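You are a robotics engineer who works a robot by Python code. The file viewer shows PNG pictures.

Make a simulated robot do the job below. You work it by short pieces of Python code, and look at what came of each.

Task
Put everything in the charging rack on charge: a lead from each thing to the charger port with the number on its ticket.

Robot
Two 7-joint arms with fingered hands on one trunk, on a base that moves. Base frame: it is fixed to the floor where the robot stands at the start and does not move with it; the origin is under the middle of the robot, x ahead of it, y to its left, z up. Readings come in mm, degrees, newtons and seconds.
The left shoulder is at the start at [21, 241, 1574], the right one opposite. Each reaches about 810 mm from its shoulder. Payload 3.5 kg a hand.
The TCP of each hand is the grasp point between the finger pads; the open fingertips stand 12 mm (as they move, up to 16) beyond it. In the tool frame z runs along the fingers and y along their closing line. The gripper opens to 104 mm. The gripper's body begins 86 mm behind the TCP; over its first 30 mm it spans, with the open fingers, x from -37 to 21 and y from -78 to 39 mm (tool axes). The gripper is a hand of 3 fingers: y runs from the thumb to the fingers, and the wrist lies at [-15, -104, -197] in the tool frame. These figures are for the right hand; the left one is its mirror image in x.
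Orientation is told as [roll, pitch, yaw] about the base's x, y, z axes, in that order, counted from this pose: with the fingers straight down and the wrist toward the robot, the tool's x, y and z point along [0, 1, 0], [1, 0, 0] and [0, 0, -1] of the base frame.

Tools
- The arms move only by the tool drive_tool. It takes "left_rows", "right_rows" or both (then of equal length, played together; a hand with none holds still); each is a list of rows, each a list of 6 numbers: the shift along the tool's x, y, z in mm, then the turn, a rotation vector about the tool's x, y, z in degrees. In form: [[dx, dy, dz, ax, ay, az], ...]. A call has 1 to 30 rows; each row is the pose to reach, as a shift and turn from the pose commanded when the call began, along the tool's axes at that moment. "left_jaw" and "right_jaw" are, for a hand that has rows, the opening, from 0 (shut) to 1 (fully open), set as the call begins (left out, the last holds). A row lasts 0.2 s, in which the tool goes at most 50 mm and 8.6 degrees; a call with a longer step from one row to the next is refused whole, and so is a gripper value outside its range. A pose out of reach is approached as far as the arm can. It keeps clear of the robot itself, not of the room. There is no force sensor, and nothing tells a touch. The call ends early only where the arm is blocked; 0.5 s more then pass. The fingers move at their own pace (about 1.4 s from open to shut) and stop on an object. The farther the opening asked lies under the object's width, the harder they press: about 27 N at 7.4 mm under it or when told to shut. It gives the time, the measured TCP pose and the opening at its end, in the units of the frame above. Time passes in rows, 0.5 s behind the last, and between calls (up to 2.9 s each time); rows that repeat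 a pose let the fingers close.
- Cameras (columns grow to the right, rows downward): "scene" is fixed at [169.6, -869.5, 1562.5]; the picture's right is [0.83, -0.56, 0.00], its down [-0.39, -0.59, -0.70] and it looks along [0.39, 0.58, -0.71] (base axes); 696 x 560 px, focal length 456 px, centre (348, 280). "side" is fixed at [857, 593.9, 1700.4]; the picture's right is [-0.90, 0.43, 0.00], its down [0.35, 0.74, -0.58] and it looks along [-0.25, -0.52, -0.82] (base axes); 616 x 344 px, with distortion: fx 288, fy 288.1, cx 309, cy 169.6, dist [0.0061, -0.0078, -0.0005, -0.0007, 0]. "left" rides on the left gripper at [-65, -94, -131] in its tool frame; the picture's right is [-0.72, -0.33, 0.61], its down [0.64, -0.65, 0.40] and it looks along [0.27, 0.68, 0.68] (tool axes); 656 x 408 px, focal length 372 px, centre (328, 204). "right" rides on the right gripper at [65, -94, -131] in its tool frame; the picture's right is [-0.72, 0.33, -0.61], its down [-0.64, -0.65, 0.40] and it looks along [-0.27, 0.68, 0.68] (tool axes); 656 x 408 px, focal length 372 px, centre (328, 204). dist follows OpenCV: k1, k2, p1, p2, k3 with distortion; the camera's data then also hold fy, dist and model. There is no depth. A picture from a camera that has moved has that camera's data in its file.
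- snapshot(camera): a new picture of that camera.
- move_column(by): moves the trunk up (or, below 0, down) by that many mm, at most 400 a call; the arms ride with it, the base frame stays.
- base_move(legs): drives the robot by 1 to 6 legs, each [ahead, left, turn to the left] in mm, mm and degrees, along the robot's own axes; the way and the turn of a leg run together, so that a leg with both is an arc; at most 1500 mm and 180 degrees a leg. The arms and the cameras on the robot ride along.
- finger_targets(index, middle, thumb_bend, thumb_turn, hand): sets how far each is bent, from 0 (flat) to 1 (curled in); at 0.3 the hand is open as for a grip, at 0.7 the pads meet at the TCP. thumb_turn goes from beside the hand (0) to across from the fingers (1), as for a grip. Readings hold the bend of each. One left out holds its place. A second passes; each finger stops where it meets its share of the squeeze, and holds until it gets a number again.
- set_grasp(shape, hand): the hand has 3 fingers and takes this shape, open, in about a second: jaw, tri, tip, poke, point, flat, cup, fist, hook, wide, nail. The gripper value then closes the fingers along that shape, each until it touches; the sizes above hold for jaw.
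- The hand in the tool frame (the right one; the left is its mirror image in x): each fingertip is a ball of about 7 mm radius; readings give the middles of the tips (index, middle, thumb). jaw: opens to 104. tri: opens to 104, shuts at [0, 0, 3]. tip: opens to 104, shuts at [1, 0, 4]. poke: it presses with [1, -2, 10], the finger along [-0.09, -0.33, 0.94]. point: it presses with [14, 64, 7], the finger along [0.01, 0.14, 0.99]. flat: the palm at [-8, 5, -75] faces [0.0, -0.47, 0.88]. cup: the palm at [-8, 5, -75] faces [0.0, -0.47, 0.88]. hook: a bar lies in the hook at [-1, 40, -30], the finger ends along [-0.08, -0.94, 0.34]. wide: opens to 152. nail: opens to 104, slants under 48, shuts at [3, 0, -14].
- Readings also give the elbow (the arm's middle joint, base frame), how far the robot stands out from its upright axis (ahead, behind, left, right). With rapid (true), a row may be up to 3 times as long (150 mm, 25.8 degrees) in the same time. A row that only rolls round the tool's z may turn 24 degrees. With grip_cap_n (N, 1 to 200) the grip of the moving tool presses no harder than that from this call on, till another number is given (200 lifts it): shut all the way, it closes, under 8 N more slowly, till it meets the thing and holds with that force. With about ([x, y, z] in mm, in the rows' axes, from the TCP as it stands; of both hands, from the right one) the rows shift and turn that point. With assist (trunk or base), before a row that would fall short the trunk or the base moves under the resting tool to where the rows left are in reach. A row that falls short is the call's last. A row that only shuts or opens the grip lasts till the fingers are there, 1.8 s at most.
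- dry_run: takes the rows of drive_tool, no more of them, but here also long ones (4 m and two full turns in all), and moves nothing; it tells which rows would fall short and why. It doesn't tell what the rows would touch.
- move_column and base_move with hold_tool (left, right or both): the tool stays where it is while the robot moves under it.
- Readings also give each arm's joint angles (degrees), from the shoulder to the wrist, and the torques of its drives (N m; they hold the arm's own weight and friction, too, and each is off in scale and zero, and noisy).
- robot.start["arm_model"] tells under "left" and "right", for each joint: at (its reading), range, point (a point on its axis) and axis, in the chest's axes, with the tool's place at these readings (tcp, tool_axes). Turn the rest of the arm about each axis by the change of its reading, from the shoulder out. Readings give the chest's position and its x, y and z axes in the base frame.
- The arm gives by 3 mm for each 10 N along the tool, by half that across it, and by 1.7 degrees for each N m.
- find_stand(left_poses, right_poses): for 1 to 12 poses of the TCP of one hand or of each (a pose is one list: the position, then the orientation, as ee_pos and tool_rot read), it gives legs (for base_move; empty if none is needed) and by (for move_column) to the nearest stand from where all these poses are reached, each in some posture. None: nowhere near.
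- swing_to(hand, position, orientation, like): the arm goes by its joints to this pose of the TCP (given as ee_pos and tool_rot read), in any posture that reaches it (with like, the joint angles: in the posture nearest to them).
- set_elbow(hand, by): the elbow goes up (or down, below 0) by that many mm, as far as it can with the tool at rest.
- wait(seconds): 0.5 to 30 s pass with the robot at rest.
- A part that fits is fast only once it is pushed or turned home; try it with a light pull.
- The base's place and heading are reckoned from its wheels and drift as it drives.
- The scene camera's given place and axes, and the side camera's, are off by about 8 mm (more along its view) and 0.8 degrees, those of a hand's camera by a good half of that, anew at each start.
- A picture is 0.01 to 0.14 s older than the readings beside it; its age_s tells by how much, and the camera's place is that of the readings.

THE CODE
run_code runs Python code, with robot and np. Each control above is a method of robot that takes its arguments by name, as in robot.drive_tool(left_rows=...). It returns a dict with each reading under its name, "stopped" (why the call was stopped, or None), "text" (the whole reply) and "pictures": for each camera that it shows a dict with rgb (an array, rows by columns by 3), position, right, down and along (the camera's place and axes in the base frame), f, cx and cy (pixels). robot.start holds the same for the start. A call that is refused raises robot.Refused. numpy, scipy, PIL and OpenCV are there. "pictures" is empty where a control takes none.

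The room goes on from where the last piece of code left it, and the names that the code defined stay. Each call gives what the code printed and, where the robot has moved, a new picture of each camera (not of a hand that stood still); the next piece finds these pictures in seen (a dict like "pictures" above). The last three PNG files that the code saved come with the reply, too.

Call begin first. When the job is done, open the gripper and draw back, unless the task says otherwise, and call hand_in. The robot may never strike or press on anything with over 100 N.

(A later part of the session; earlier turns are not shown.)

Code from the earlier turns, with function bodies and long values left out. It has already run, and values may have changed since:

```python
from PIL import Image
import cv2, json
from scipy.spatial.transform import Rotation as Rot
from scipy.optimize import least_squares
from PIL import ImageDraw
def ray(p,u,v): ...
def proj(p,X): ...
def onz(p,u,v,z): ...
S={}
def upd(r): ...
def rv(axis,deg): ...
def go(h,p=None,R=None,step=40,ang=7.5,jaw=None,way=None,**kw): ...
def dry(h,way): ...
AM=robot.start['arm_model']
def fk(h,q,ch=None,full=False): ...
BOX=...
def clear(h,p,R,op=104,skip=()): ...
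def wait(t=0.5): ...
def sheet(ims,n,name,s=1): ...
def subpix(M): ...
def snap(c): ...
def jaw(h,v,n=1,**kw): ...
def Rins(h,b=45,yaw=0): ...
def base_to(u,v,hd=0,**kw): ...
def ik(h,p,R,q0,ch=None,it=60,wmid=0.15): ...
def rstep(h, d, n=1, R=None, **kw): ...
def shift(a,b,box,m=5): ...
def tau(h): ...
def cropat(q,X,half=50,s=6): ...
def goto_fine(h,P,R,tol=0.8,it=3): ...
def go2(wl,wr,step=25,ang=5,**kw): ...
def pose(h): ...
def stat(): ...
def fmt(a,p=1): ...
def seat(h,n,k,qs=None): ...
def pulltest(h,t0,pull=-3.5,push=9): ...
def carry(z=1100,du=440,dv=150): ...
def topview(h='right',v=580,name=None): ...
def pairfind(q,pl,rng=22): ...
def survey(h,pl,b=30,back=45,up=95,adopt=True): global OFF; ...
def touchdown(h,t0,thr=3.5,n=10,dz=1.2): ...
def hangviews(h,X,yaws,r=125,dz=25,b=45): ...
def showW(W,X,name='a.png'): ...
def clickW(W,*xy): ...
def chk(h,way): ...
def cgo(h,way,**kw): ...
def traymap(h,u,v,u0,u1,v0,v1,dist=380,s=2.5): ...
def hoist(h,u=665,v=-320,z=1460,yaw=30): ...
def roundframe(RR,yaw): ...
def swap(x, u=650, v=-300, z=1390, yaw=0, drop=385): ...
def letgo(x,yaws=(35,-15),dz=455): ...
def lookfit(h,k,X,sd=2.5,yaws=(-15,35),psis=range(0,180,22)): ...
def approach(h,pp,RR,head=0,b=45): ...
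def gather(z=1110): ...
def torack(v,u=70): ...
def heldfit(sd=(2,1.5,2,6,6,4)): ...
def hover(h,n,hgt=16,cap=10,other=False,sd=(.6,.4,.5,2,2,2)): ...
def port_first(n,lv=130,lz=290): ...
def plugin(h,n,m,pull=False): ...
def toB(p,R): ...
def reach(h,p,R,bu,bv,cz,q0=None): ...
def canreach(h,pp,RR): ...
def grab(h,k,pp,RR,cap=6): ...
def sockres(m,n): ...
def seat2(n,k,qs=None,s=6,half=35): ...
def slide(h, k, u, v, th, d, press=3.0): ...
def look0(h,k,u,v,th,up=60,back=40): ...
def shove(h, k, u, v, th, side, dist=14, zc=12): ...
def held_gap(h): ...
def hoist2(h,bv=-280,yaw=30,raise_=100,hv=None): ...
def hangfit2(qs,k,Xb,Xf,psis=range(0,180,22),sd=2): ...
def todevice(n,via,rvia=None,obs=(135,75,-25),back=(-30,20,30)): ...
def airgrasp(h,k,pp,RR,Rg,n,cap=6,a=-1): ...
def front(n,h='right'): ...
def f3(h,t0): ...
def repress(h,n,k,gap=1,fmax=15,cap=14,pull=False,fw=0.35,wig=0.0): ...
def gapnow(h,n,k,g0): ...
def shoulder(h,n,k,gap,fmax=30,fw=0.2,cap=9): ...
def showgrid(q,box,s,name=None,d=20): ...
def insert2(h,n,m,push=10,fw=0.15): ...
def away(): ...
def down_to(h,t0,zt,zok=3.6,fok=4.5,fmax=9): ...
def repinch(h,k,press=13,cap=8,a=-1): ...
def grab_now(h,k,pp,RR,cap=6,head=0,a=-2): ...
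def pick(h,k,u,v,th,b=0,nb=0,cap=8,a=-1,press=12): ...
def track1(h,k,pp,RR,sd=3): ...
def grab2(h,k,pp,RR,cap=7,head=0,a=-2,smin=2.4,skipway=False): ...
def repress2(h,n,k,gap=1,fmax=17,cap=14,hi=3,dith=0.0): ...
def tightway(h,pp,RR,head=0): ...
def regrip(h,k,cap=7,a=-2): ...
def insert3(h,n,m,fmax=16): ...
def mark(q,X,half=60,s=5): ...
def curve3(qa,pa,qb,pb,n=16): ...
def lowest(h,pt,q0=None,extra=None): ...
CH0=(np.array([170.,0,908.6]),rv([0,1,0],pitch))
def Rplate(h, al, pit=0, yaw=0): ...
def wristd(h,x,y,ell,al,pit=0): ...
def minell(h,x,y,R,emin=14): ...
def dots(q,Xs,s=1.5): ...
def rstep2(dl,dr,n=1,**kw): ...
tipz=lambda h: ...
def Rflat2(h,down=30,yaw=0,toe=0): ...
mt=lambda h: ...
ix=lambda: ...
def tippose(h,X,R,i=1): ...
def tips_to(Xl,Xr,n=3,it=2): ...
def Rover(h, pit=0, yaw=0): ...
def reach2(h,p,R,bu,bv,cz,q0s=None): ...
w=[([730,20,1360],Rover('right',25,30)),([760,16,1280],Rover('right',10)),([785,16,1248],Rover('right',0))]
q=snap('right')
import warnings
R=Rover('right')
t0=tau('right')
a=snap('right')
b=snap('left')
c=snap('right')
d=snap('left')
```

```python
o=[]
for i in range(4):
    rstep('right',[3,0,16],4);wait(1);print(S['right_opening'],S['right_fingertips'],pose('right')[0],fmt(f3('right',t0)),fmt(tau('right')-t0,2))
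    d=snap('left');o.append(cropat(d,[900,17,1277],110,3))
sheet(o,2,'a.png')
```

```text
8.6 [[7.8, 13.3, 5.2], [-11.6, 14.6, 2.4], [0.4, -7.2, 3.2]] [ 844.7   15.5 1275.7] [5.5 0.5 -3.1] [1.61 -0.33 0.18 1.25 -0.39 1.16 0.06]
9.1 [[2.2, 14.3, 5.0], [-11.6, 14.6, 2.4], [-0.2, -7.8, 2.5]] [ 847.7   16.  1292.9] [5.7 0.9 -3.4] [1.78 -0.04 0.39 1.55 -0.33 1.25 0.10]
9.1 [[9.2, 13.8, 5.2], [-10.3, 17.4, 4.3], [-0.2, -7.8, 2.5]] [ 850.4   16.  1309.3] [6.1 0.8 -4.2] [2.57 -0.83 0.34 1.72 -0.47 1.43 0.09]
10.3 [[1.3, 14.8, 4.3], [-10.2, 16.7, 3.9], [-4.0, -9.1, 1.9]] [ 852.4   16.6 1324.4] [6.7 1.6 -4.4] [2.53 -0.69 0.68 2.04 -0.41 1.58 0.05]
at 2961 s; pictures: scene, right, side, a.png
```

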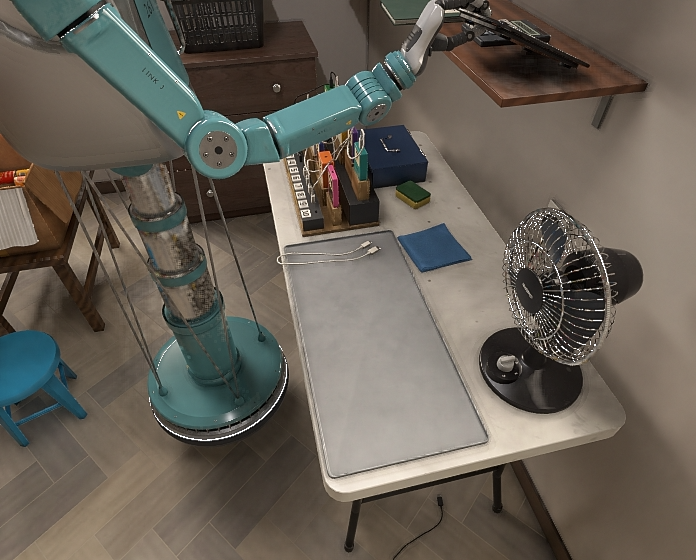

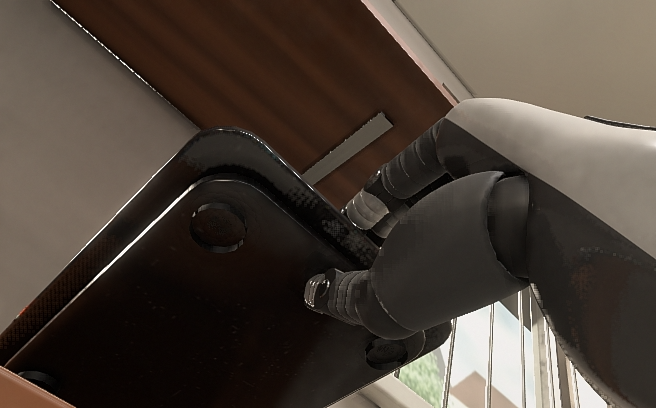

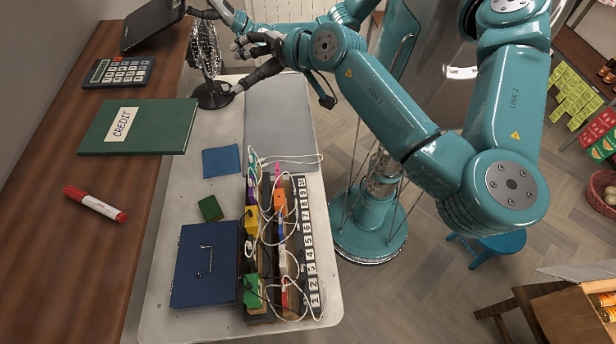

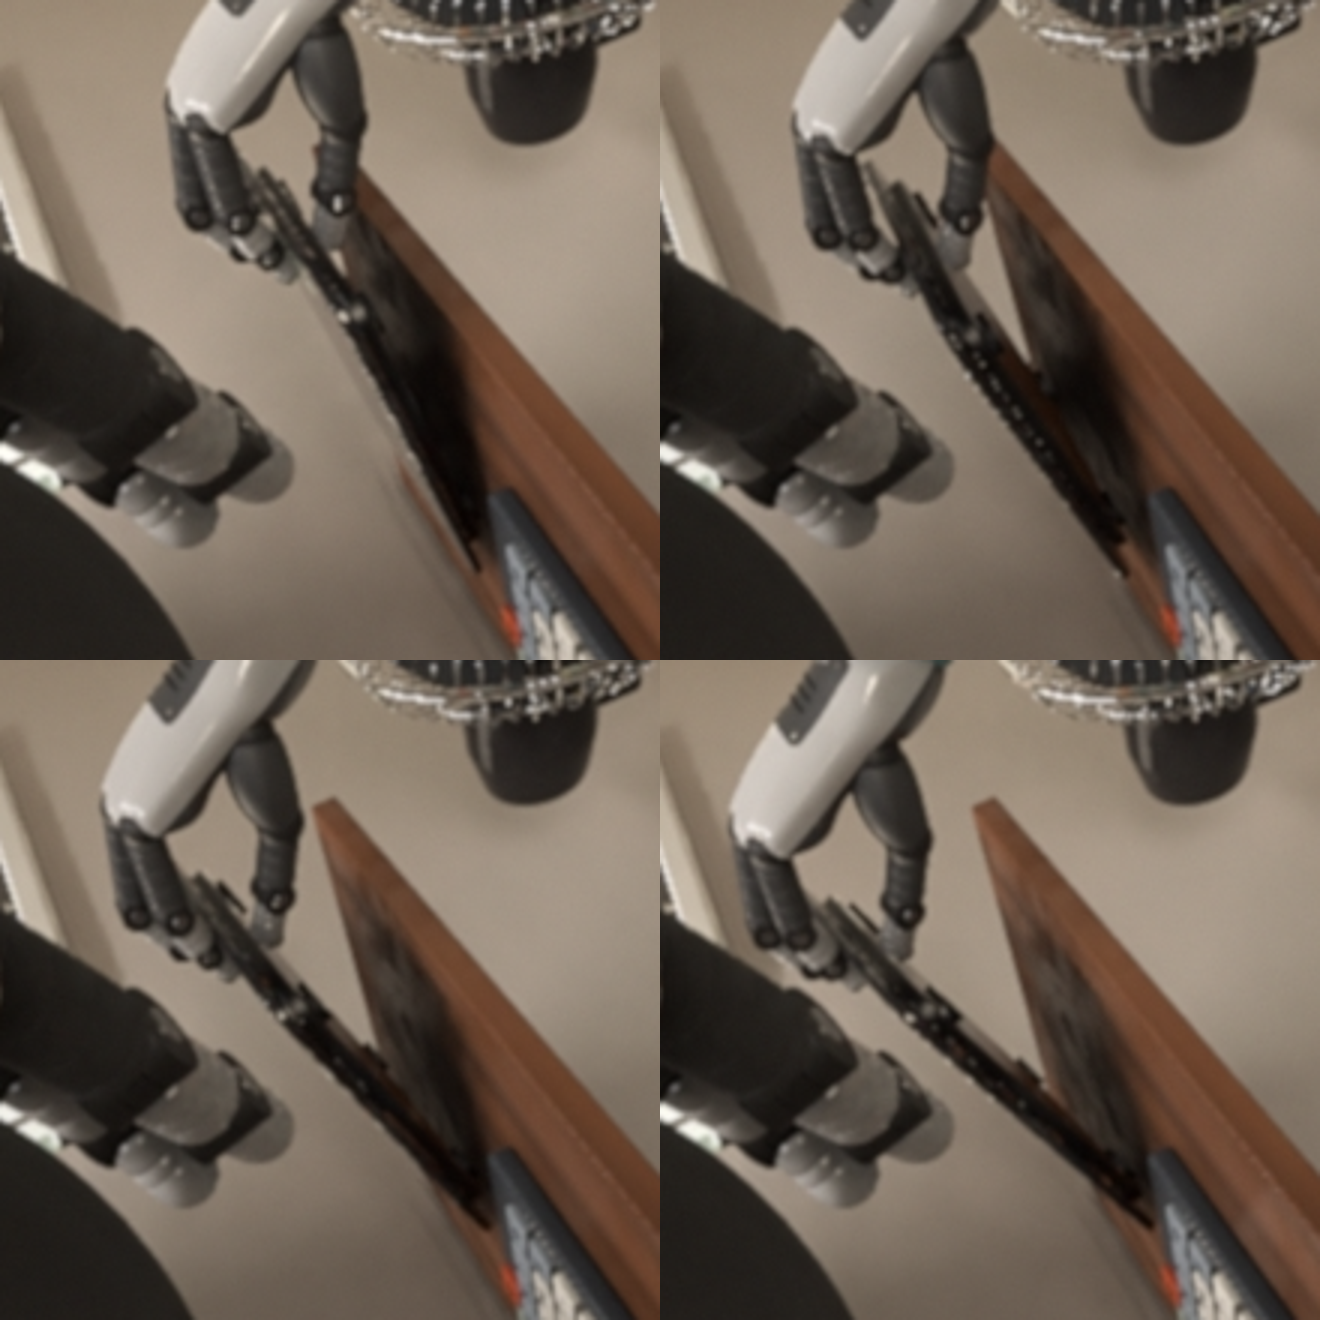

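```python
rstep('right',[-12,0,-74],12);wait(.5);print(S['right_opening'],S['right_fingertips'],pose('right')[0],fmt(f3('right',t0)))
def minz(h,x,y,R,emin=10,mg=4):
    lo,hi=np.array(AM[h]['range'],float).T;lo=lo+mg;hi=hi-mg;lo[3]=emin;best=None
    for q0 in ([35,0,-60,25,60,0,30],[35,0,0,25,0,0,30],[40,10,-95,25,0,20,30],[35,5,-40,25,-70,30,45],[35,0,60,25,-60,0,30]):
        def res(v):
            p,Rr=fk(h,v[:7],CH0);return np.r_[(p-[x,y,v[7]]),300*Rot.from_matrix(R.T@Rr).as_rotvec(),0.25*np.sqrt(max(v[7]+100,1))]
        r=least_squares(res,np.r_[q0,180],bounds=(np.r_[lo,-90],np.r_[hi,400]))
        if np.linalg.norm(r.fun[:6])<1.5 and (best is None or r.x[7]<best[7]): best=r.x
    return best
print(CH0)
for al in(0,10,20,30):
    for x in(280,330):
        b=minz('right',x,-35,Rplate('right',al));print(al,x,None if b is None else b.round())
```

```text
9.3 [[1.0, 12.4, 3.4], [-11.5, 13.5, 2.1], [-2.0, -11.2, 4.0]] [ 841.2   16.7 1250.4] [2.9 0.3 -1.0]
(array([170. ,   0. , 908.6]), array([[ 0.9,  0. ,  0.5],
       [ 0. ,  1. ,  0. ],
       [-0.5,  0. ,  0.9]]))
0 280 [  40.   -5. -103.   11.   -7.   23.   24.  138.]
0 330 [  42.   -5.  -66.   11.  121.  -27. -138.  150.]
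10 280 [  40.   -1. -103.   11.    3.   35.   16.  154.]
10 330 [  46.   -2. -115.   11.   11.   37.   22.  166.]
20 280 [ 39.   1. -94.  11.  -3.  48.  14. 178.]
20 330 [ 44.   1. -95.  11.  -6.  49.  20. 190.]
30 280 [  40.    4. -100.   11.    6.   60.   11.  208.]
30 330 [  46.    3. -111.   11.   16.   61.   15.  220.]
at 2964 s; pictures: scene, right, side
```

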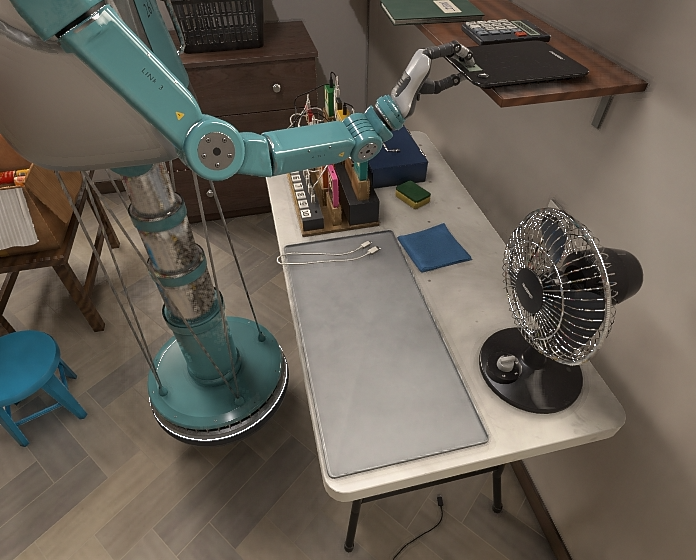

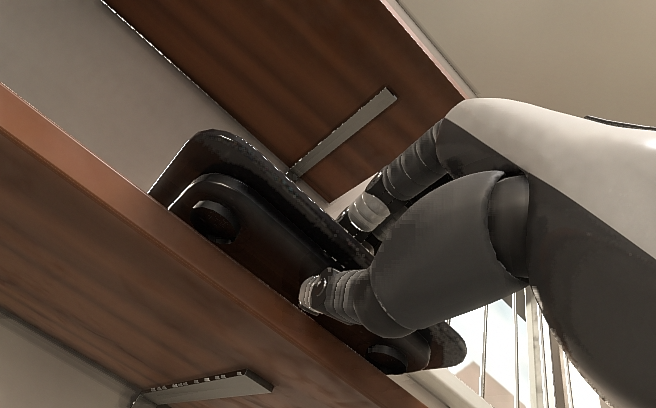

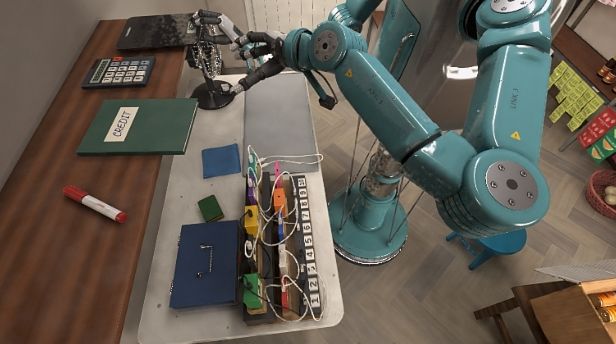

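```python
def onu(q,x,y,u):
    o,d=ray(q,x,y);return o+d*(u-o[0])/d[0]
print(q['position'])
for uu in(1120,1130):
    A=onu(q,310,216,uu);B=onu(q,65,1,uu);print(A,B,onz(q,313,1,A[2]),onz(q,425,122,A[2]))
```

```text
[ 657.    81.4 1152.3]
[1120.   -83.6 1566.2] [1120.   383.8 1569.3] [ 853.2  125.  1566.2] [ 852.6  -62.2 1566.2]
[1130.   -87.2 1575.1] [1130.   390.3 1578.3] [ 857.4  125.9 1575.1] [ 856.9  -65.3 1575.1]
at 2964 s; pictures: none, as the robot has not moved
```

```python
BOX[:]=[b for b in BOX if b[0] not in('shelf2','shelf')]+[('shelf2',[857,-100,1572],[1140,1100,1800]),('shelf',[860,-100,1212],[1140,1100,1240])]
rstep('right',[0,0,-3],2);jaw('right',0.35,n=5);wait(.5)
R=Rover('right',15);go('right',[836,17.5,1247.5],R,step=12,ang=4);goto_fine('right',np.array([841,17.5,1248.5]),R,it=2)
q=snap('right');d=snap('left');print(S['right_fingertips'])
def tiltpose(h,v,th,uf,pit,pts=((173,-11.5),(181,-7.5),(194,2)),zs=1239.5,dz=0,yaw=0):
    a=np.radians(th);z=max(s*np.sin(a)-n*np.cos(a) for s,n in pts);return np.array([uf-pts[-1][0]*np.cos(a),v,zs+z+dz]),Rover(h,pit,yaw)
WS=[tiltpose('right',17.5,th,uf,th+15-15*th/70) for th,uf in[(3,1034),(10,1025),(20,1005),(30,980),(40,955),(50,932),(60,912),(70,895)]]
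for p,R in WS: print(fmt(p),clear('right',p,R,60,skip=('shelf',)))
print(dry('right',WS))
sheet([cropat(q,[841,17,1247],110,3),cropat(d,[860,17,1247],110,3)],2,'a.png')
```

```text
[[6.5, 24.6, 3.8], [-10.4, 24.4, 4.0], [-0.3, -26.6, 2.9]]
[840.3 17.5 1260.0] (157.0, 'fan')
[833.9 17.5 1280.9] (166.5, 'fan')
[822.7 17.5 1309.5] (184.7, 'fan')
[812.0 17.5 1336.5] (175.1, 'shelf2')
[806.4 17.5 1362.7] (145.3, 'shelf2')
[807.3 17.5 1386.8] (115.0, 'shelf2')
[815.0 17.5 1406.5] (85.7, 'shelf2')
[828.6 17.5 1421.1] (60.5, 'shelf2')
every row is in reach
right fingertips at the last pose, as now bent (base frame): [[758.0, -343.0, 1426.0], [751.0, -358.0, 1426.0], [712.0, -327.0, 1410.0]]
at 2970 s; pictures: scene, right, side, a.png
```

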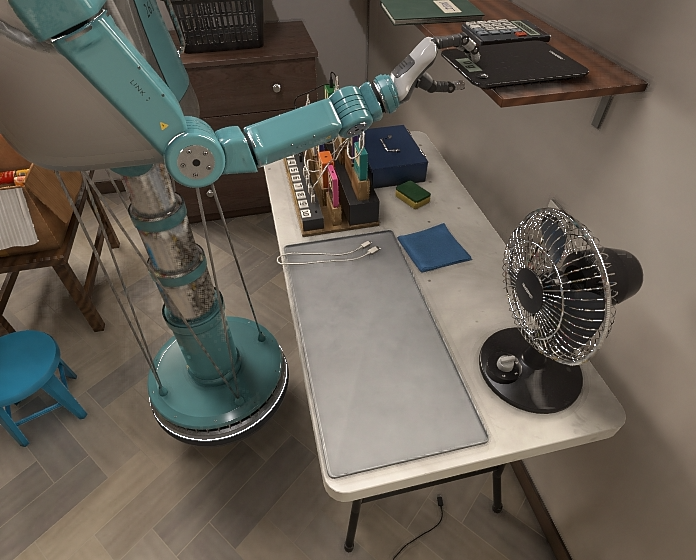

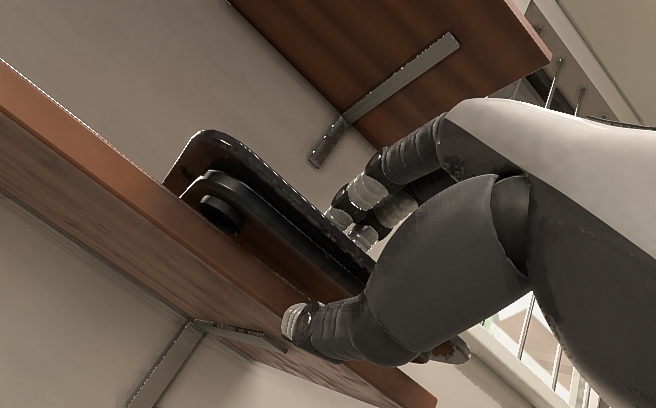

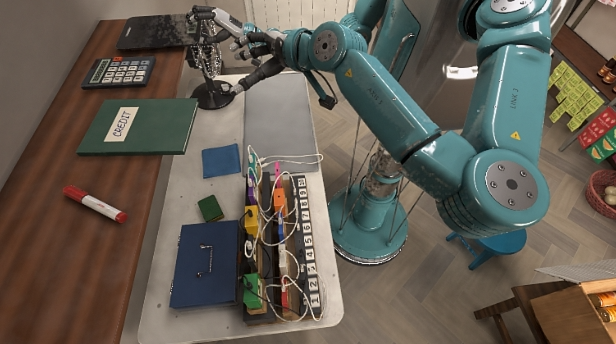

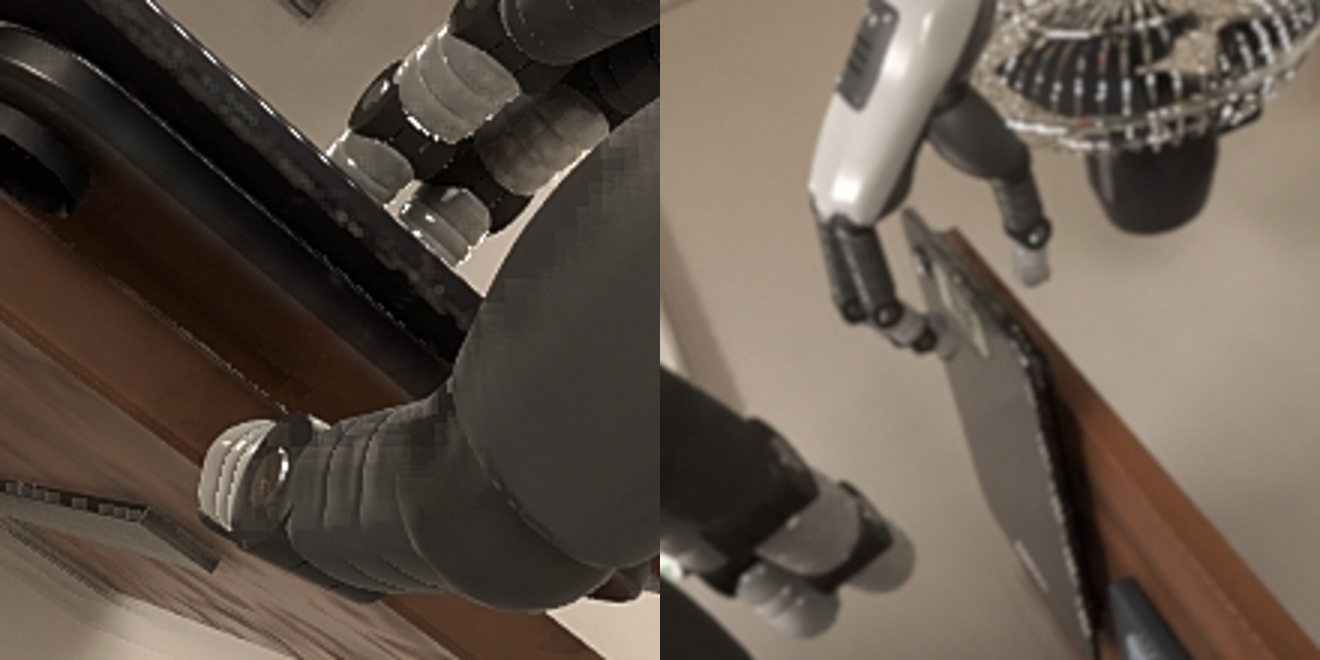

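```python
rstep('right',[4,0,0],2);wait(.5)
jaw('right',0,n=6,grip_cap_n=200);wait(.5);print(S['right_opening'],S['right_fingertips'],S['right_bend'],pose('right')[0])
PT=((169,-11.5),(177,-7.5),(190,2))
WS=[tiltpose('right',17.5,th,uf,th+15-15*th/70,PT) for th,uf in[(3,1034),(10,1025),(20,1005),(30,980),(40,955),(50,932),(60,912),(70,895)]]
o=[];q0_=snap('right')
go('right',way=WS[:4],step=10,ang=3);wait(.5);print(S['right_opening'],S['right_fingertips']);o+=[cropat(snap('right'),pose('right')[0],110,3),cropat(snap('left'),pose('right')[0]+[40,0,-40],110,3)]
go('right',way=WS[4:7],step=10,ang=3);wait(.5);print(S['right_opening'],S['right_fingertips']);o+=[cropat(snap('right'),pose('right')[0],110,3),cropat(snap('left'),pose('right')[0]+[40,0,-60],110,3)]
sheet(o,2,'a.png')
```

```text
10.8 [[4.1, 13.5, 4.1], [-11.1, 14.0, 2.9], [-0.7, -10.0, 1.4]] [0.65, 0.66, 0.68, 1.0] [ 845.7   18.6 1249. ]
10.9 [[4.6, 13.3, 3.7], [-10.5, 14.5, 2.8], [0.1, -10.3, 2.1]]
10.0 [[8.9, 12.3, 4.6], [-11.3, 15.0, 2.7], [0.3, -9.6, 1.6]]
at 2981 s; pictures: scene, right, side, a.png
```

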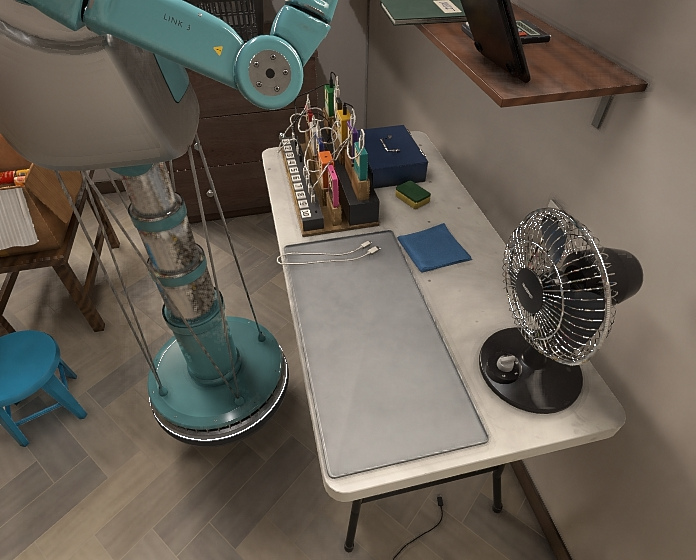

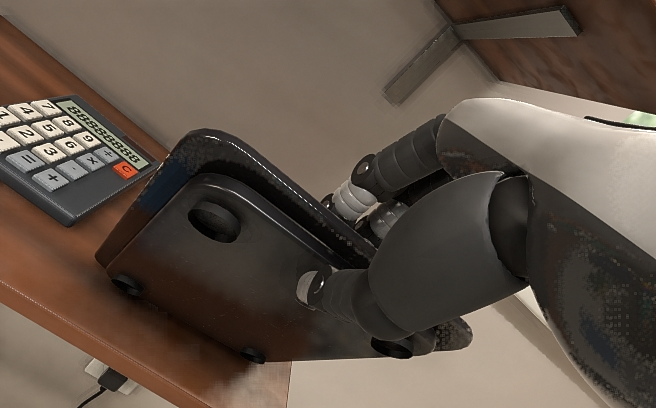

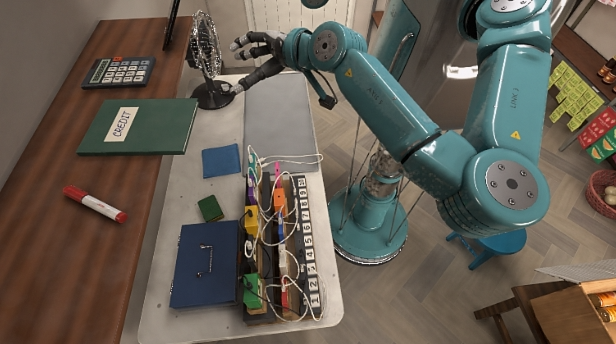

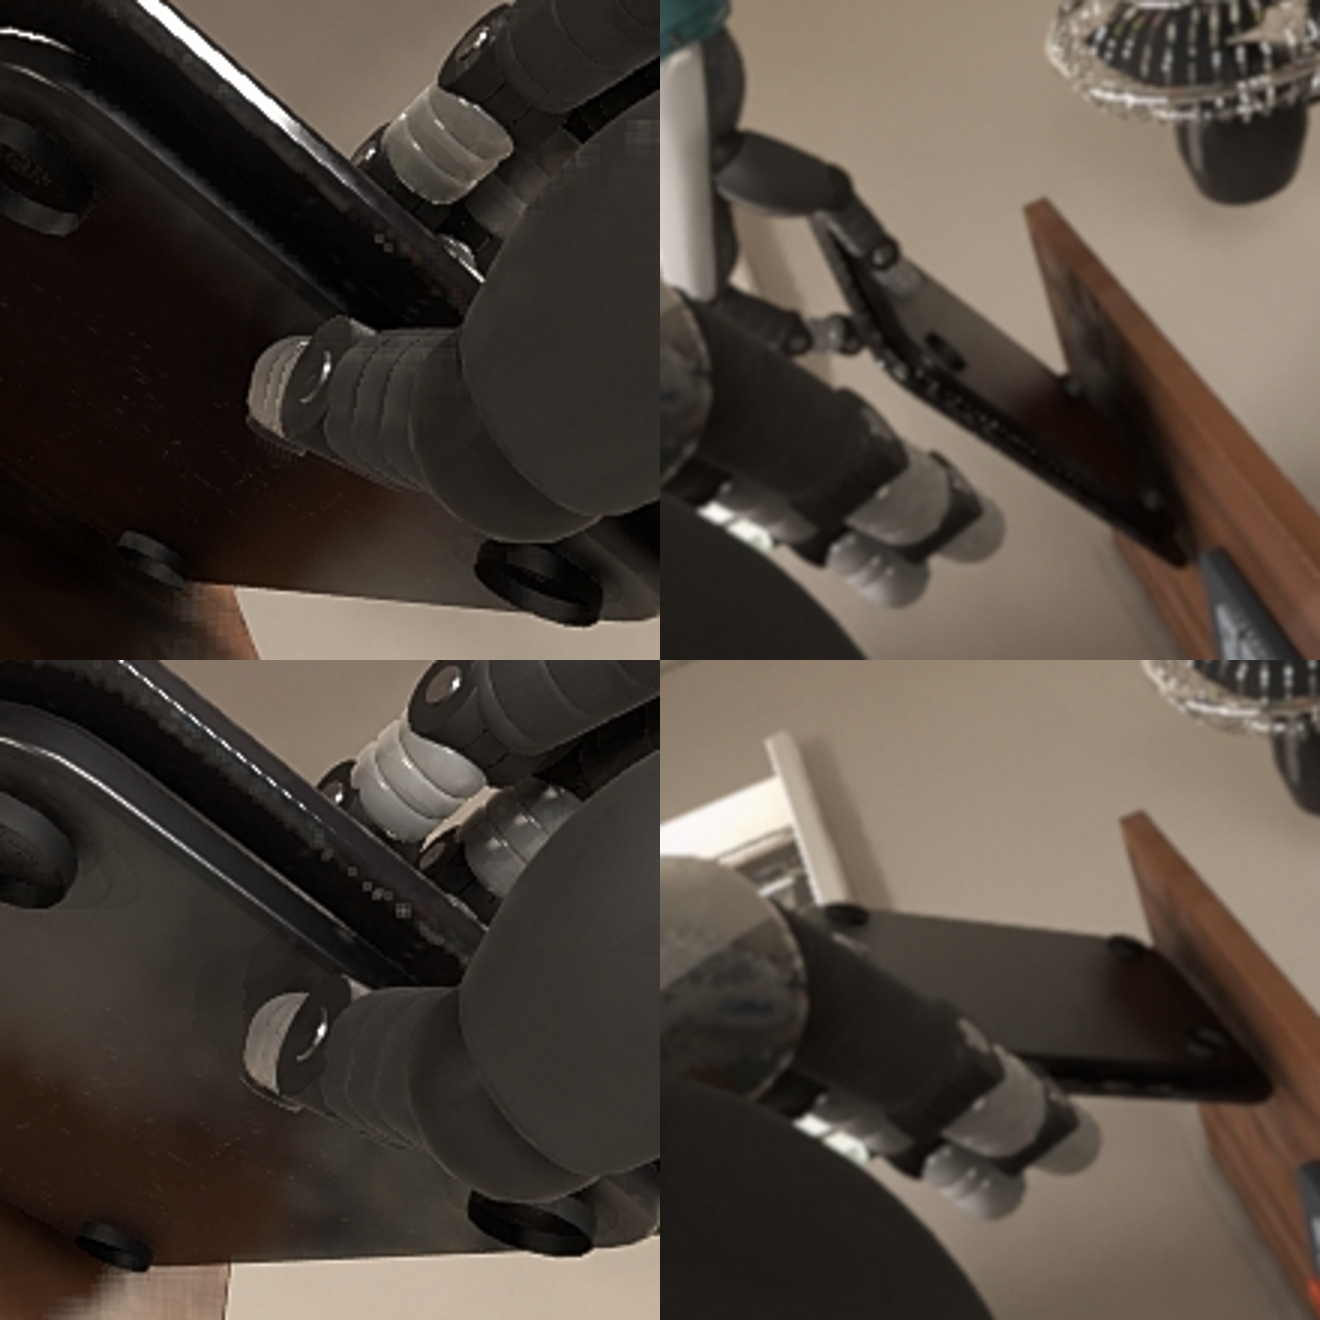

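```python
go('right',way=WS[7:],step=10,ang=3);wait(.5);t1=tau('right');qa=snap('right')
rstep('right',[0,0,8],4);wait(1);qb=snap('right');print(S['right_opening'],S['right_fingertips'],fmt(f3('right',t1)))
wait(20);qc=snap('right');print(S['right_opening'],S['right_fingertips'],pose('right')[0])
for nm,box in dict(foot=(185,190,250,250),corner=(160,115,230,170),far=(100,255,160,310)).items(): print(nm,shift(qa,qb,box,12),shift(qb,qc,box,12))
sheet([Image.fromarray(x['rgb']) for x in(qa,qb,qc,snap('left'))],2,'a.png')
```

```text
9.5 [[7.1, 13.0, 3.3], [-10.5, 15.9, 4.5], [0.7, -8.6, 2.0]] [-1.3 0.4 -1.6]
9.9 [[3.5, 11.8, 3.2], [-12.1, 13.5, 3.2], [-1.3, -10.7, 3.6]] [ 831.    19.  1425.2]
foot [ 2.1 -7.   0.8] [3.1 0.9 0.9]
corner [ 4.1 -7.   0.9] [5.8 1.  0.9]
far [-12  12   0] [ 7.7 -4.8  0.9]
at 3005 s; pictures: scene, right, side, a.png
```

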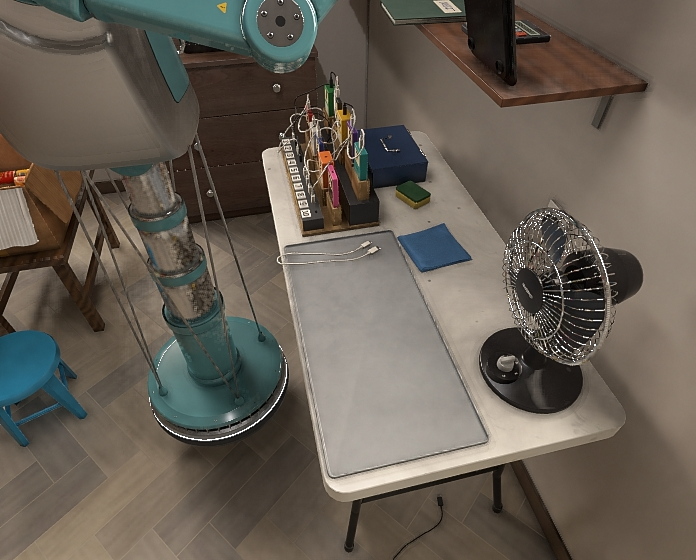

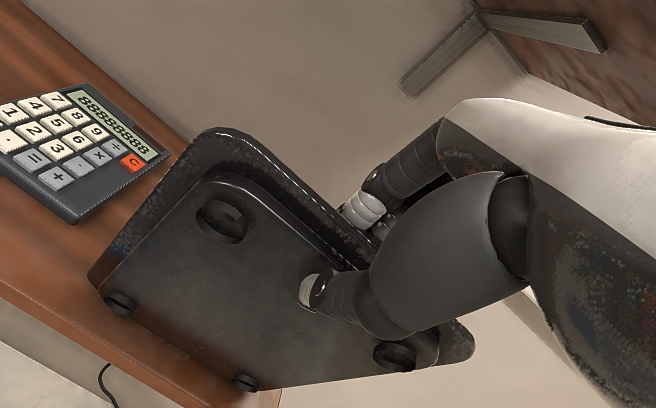

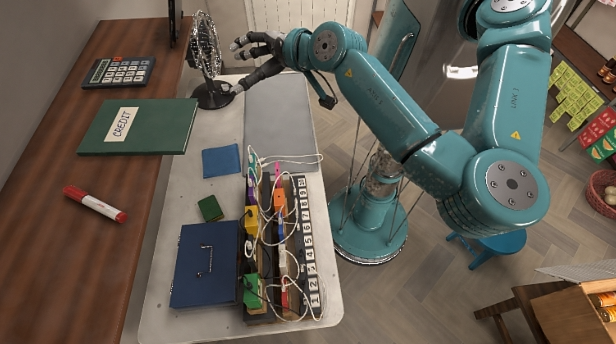

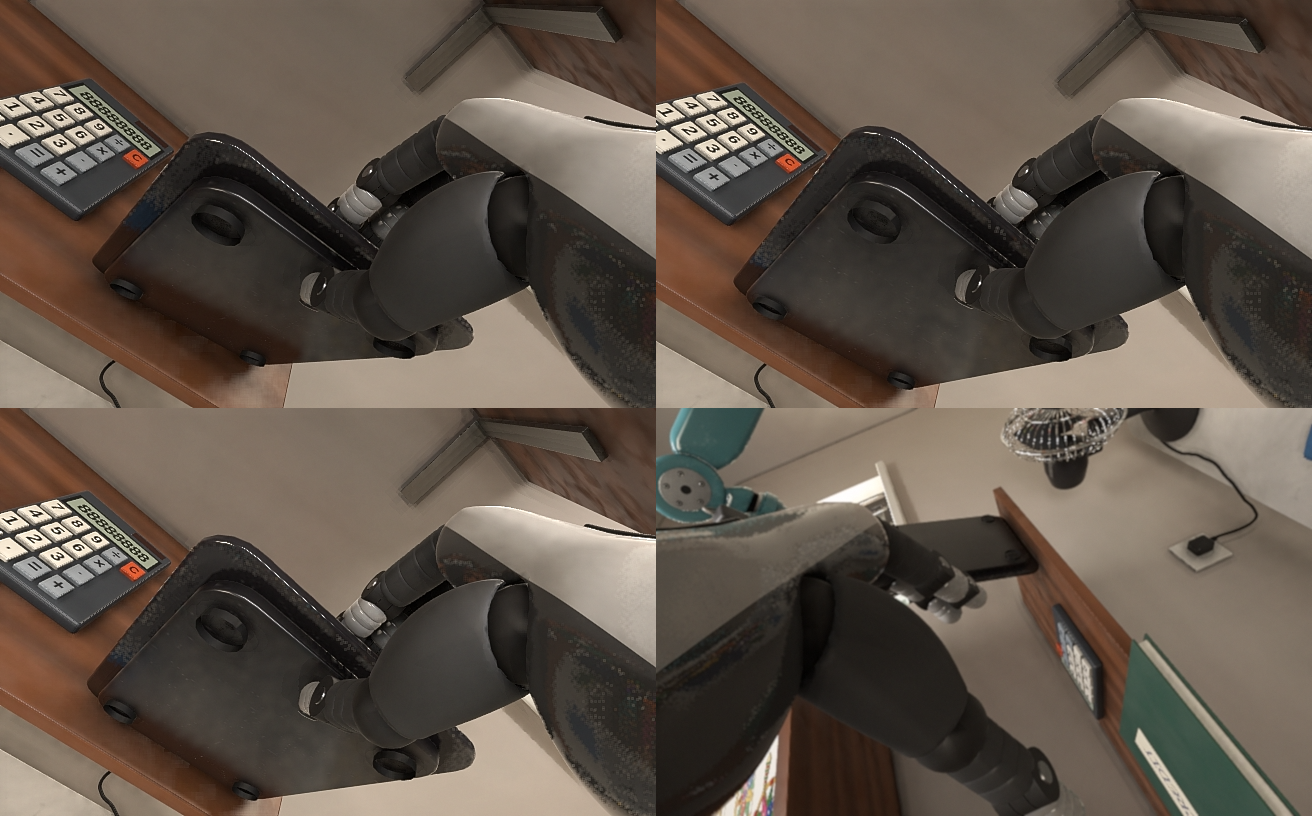

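```python
print(onz(q,219,213,1236.5))
sheet([showgrid(x,(80,110,480,408),1.65) for x in(qa,qb,qc)],2,'a.png')
def crops(q,pts,r=22,s=6):
    o=[]
    for x,y in pts:
        x,y=int(x),int(y);im=Image.fromarray(np.clip(q['rgb'].astype(float)*2.2,0,255).astype(np.uint8)).crop((x-r,y-r,x+r,y+r)).resize((2*r*s,2*r*s),Image.BICUBIC);dr=ImageDraw.Draw(im)
        for a in range(-20,21,10):
            for b in range(-20,21,10): dr.ellipse([(r+a+.5)*s-1.5,(r+b+.5)*s-1.5,(r+a+.5)*s+1.5,(r+b+.5)*s+1.5],fill=(0,255,255) if (a,b)!=(0,0) else (255,0,0))
        dr.text((2,2),f'{x},{y}',fill=(255,255,0));o.append(im)
    return o
sheet(crops(qa,[(218,227),(125,291),(252,359),(394,349)],30,5)+crops(qb,[(218,222),(113,308),(245,382),(393,350)],30,5)+crops(qc,[(221,223),(120,304),(245,383),(394,356)],30,5),4,'b.png')
```

```text
[ 835.    71.2 1236.5]
at 3005 s; pictures: a.png, b.png
```

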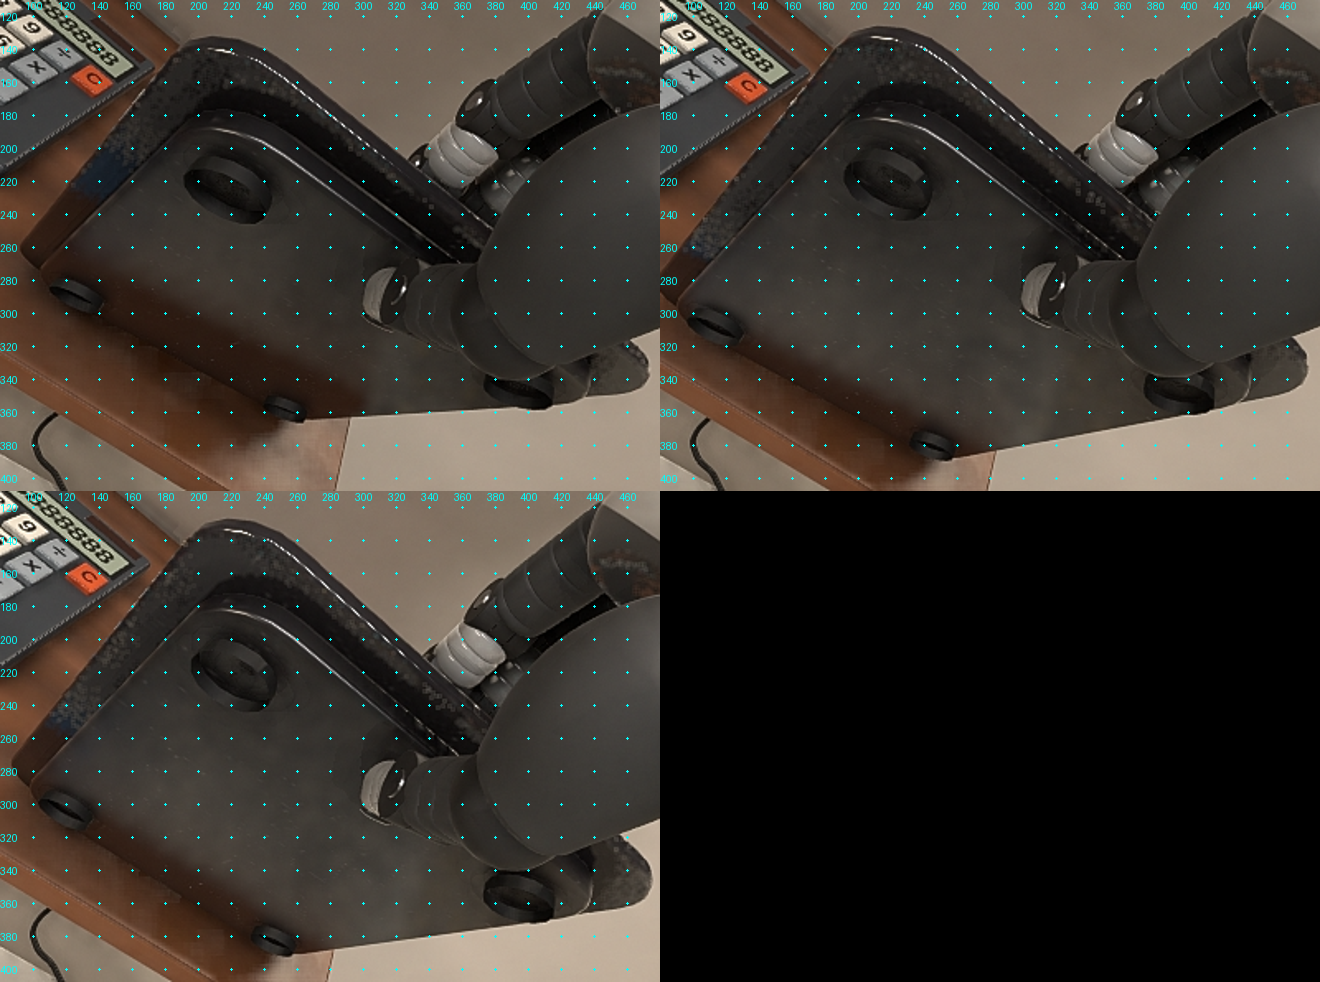

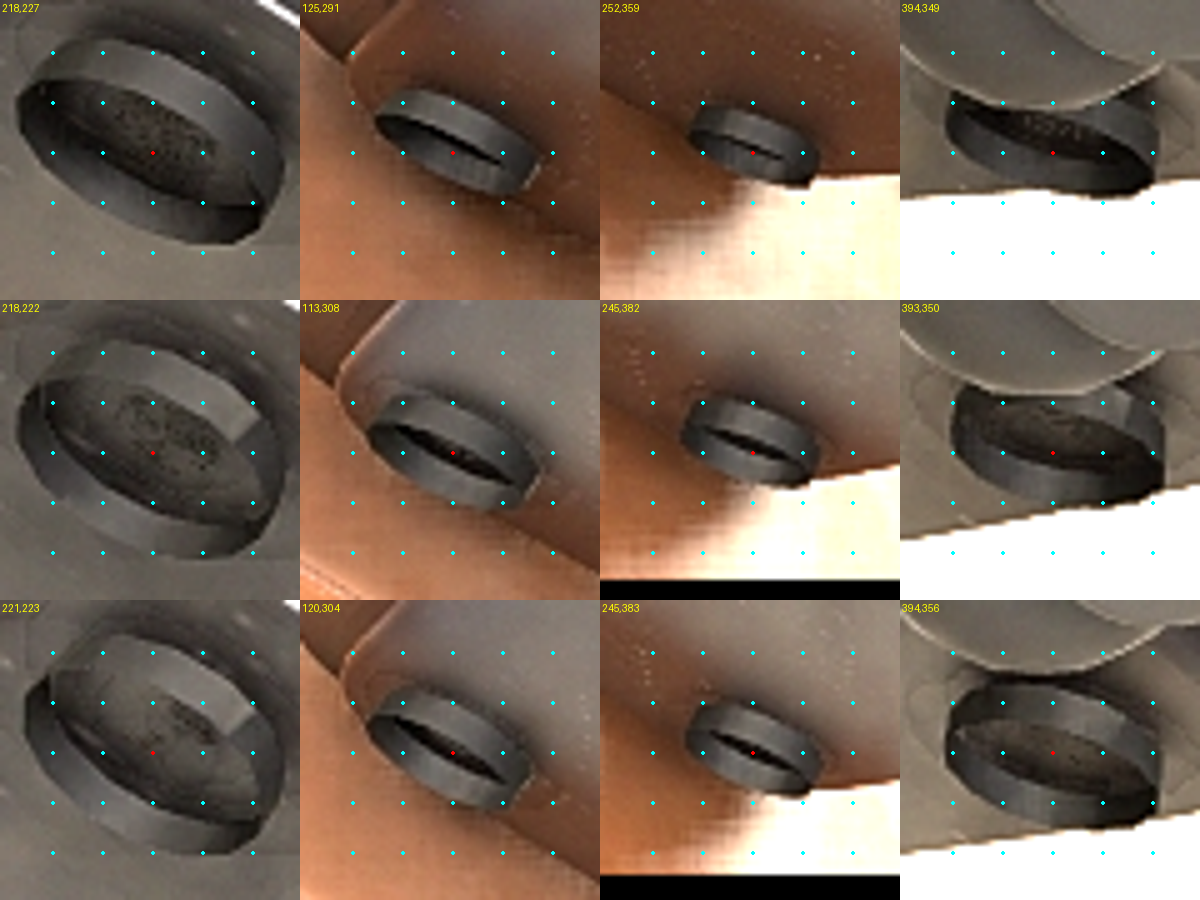

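```python
FT=[np.array(x) for x in([(217.5,224.7),(125.6,289),(252.3,357.7),(394,345.5)],[(217.7,221.3),(113,307.3),(244.6,379.8),(394,347.3)],[(221.5,221.5),(119.5,302.7),(245.4,382.3),(394.2,356)])]
# plate frame like the tool's: x across (left), y toward the top face, z toward the far edge; origin: middle of the top face
def feet(a,b,h=-17): return np.array([[b,h,-a],[b,h,a],[-b,h,a],[-b,h,-a]],float)
def rrect(a,b,r,h,n=5):
    P=[]
    for sx,sz,a0 in((1,1,0),(-1,1,90),(-1,-1,180),(1,-1,270)):
        for t in np.radians(np.linspace(a0,a0+90,n)): P.append([sx*(b-r)+r*np.cos(t),h,sz*(a-r)+r*np.sin(t)])
    return np.array(P)
def plfit(q,M,px,x0=(0,7.5,81,0,0,0)):
    pt,Rt=q['tool'];f=lambda x:(proj(q,pt+(x[:3]+M@Rot.from_rotvec(np.radians(x[3:])).as_matrix().T)@Rt.T)-px).ravel()
    r=least_squares(f,np.array(x0,float));return r.x,np.sqrt(np.mean(r.fun**2))
def plW(tool,x,M): return tool[0]+(x[:3]+np.array(M,float)@Rot.from_rotvec(np.radians(x[3:])).as_matrix().T)@tool[1].T
def plshow(q,Ws,s=2,im=None):
    im=im or Image.fromarray(np.clip(q['rgb']*1.5,0,255).astype(np.uint8)).resize((int(656*s),int(408*s)),Image.BICUBIC);dr=ImageDraw.Draw(im)
    for W_ in Ws:
        p=(proj(q,W_)+.5)*s;dr.line([tuple(a) for a in p]+[tuple(p[0])],fill=(255,0,0))
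    return im
for a in(76,78,80,82,84):
    print(a,[ (fmt(x),round(e,2)) for x,e in [plfit(q_,feet(a,54),f) for q_,f in zip((qa,qb,qc),FT)]])
x,e=plfit(qc,feet(80,54),FT[2]);plshow(qc,[plW(qc['tool'],x,rrect(109.5,83.5,20,h)) for h in(0,-6)]).save('a.png')
```

```text
76 [('[1.7 14.0 81.8 -3.6 2.4 -5.8]', np.float64(0.5)), ('[0.7 6.3 83.2 2.2 1.7 -4.4]', np.float64(0.6)), ('[-1.6 6.7 83.4 1.1 1.6 -1.5]', np.float64(0.62))]
78 [('[1.4 14.7 83.8 -4.0 2.1 -5.6]', np.float64(0.94)), ('[0.4 6.9 85.1 1.8 1.4 -4.2]', np.float64(1.08)), ('[-2.0 7.3 85.3 0.7 1.3 -1.4]', np.float64(1.09))]
80 [('[1.0 15.4 85.7 -4.3 1.8 -5.5]', np.float64(1.37)), ('[0.0 7.5 87.0 1.4 1.1 -4.1]', np.float64(1.55)), ('[-2.4 7.9 87.2 0.3 1.0 -1.2]', np.float64(1.55))]
82 [('[0.7 16.0 87.7 -4.6 1.5 -5.4]', np.float64(1.8)), ('[-0.3 8.0 89.0 1.0 0.8 -4.0]', np.float64(2.0)), ('[-2.7 8.5 89.1 -0.1 0.7 -1.1]', np.float64(2.0))]
84 [('[0.3 16.7 89.6 -4.9 1.2 -5.3]', np.float64(2.22)), ('[-0.7 8.6 90.9 0.7 0.5 -3.9]', np.float64(2.45)), ('[-3.1 9.0 91.0 -0.4 0.4 -1.0]', np.float64(2.44))]
at 3005 s; pictures: a.png
```

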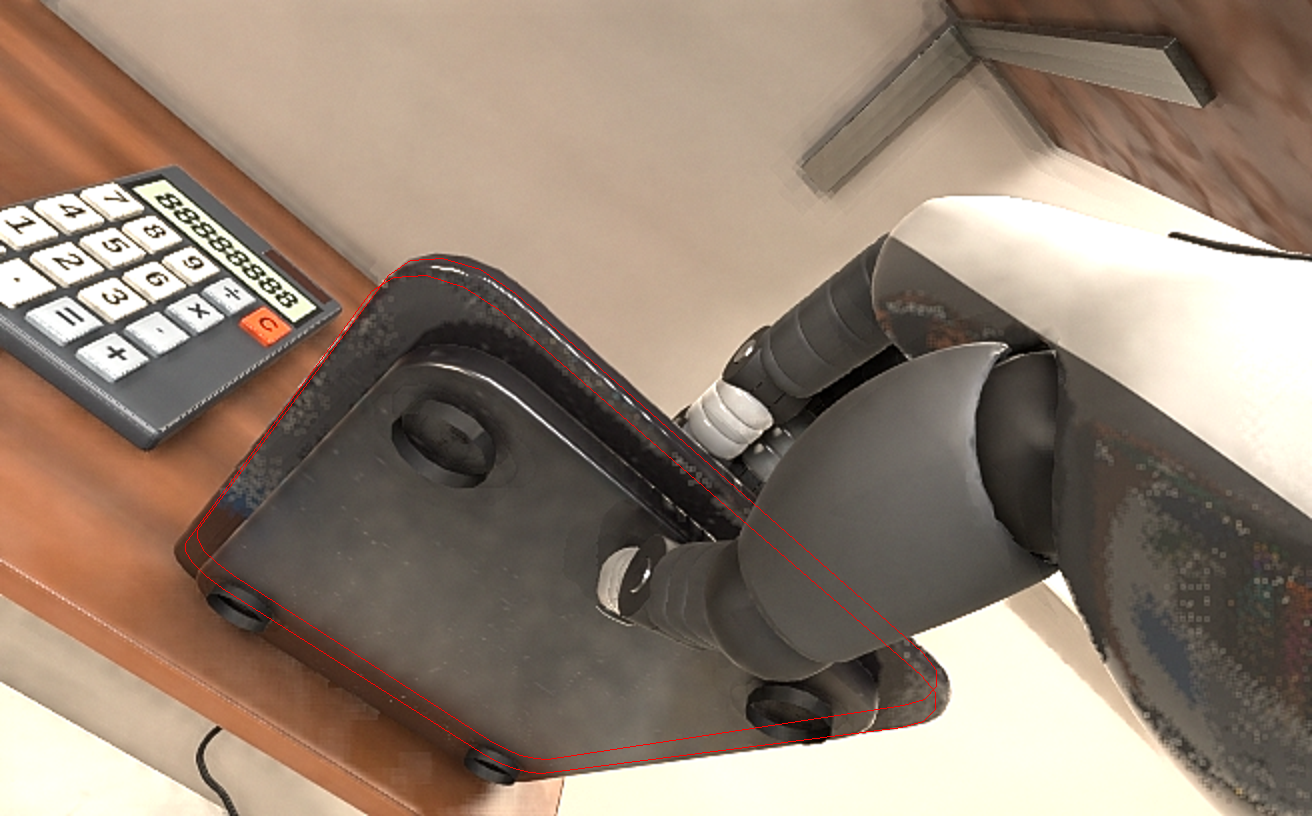

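```python
def trackpts(q0,q1,px,r=(28,18,16,24),m=14):
    out=[]
    for (x,y),rr in zip(px,r):
        xi,yi=int(round(x)),int(round(y));pad=lambda q:np.pad(q['rgb'].astype(np.float32).mean(2),60,'edge')
        A,B=pad(q0),pad(q1);xi+=60;yi+=60;ry=int(rr*.75)
        a,b,s_=subpix(cv2.matchTemplate(B[yi-ry-m:yi+ry+m,xi-rr-m:xi+rr+m],A[yi-ry:yi+ry,xi-rr:xi+rr],cv2.TM_CCOEFF_NORMED));out.append([x+a-m,y+b-m,s_])
    return np.array(out)
FM=feet(73,53.3)
def scalepose(q=None,pr=True):
    global SREF
    q=q or snap('right');t=trackpts(SREF[0],q,SREF[1]);x,e=plfit(q,FM,t[:,:2])
    W_=plW(q['tool'],x,[[63,0,109.5],[-63,0,109.5]])
    if pr: print('scale',fmt(x),round(e,2),fmt(t[:,2],2),'edge',fmt(W_[0]),fmt(W_[1]),'op',S['right_opening'])
    return x,q,t
SREF=(qc,FT[2]);scalepose(qc)
go('right',pose('right')[0]+[8,0,10],Rover('right',76),step=5,ang=2);wait(1);print(clear('right',*pose('right'),60,skip=('shelf',)))
for i in range(4):
    scalepose();wait(10)
x,q,t=scalepose()
```

```text
scale [-0.4 5.0 78.7 1.6 1.9 -1.6] 0.2 [1.00 1.00 1.00 1.00] edge [894.5 84.1 1249.9] [899.4 -41.8 1248.0] op 9.9
(43.6, 'shelf2')
scale [-0.4 3.6 79.1 2.5 2.2 0.3] 0.18 [0.87 0.78 0.86 0.92] edge [882.9 85.0 1255.2] [883.2 -40.9 1249.9] op 10.8
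scale [1.0 1.9 79.0 4.0 3.2 -2.0] 0.52 [0.81 0.72 0.81 0.92] edge [875.7 88.1 1254.9] [881.4 -37.7 1248.5] op 10.7
scale [0.1 2.2 79.0 3.7 2.6 -1.4] 0.39 [0.82 0.72 0.86 0.93] edge [877.3 86.2 1254.5] [881.5 -39.6 1249.1] op 11.0
scale [0.0 2.3 78.8 3.6 2.6 -0.8] 0.35 [0.82 0.74 0.80 0.91] edge [878.2 86.1 1254.8] [881.0 -39.8 1249.3] op 10.4
scale [0.5 2.1 79.3 3.9 3.0 -1.6] 0.34 [0.81 0.73 0.80 0.93] edge [876.6 87.3 1254.5] [881.4 -38.4 1248.4] op 10.4
at 3047 s; pictures: scene, right, side
```

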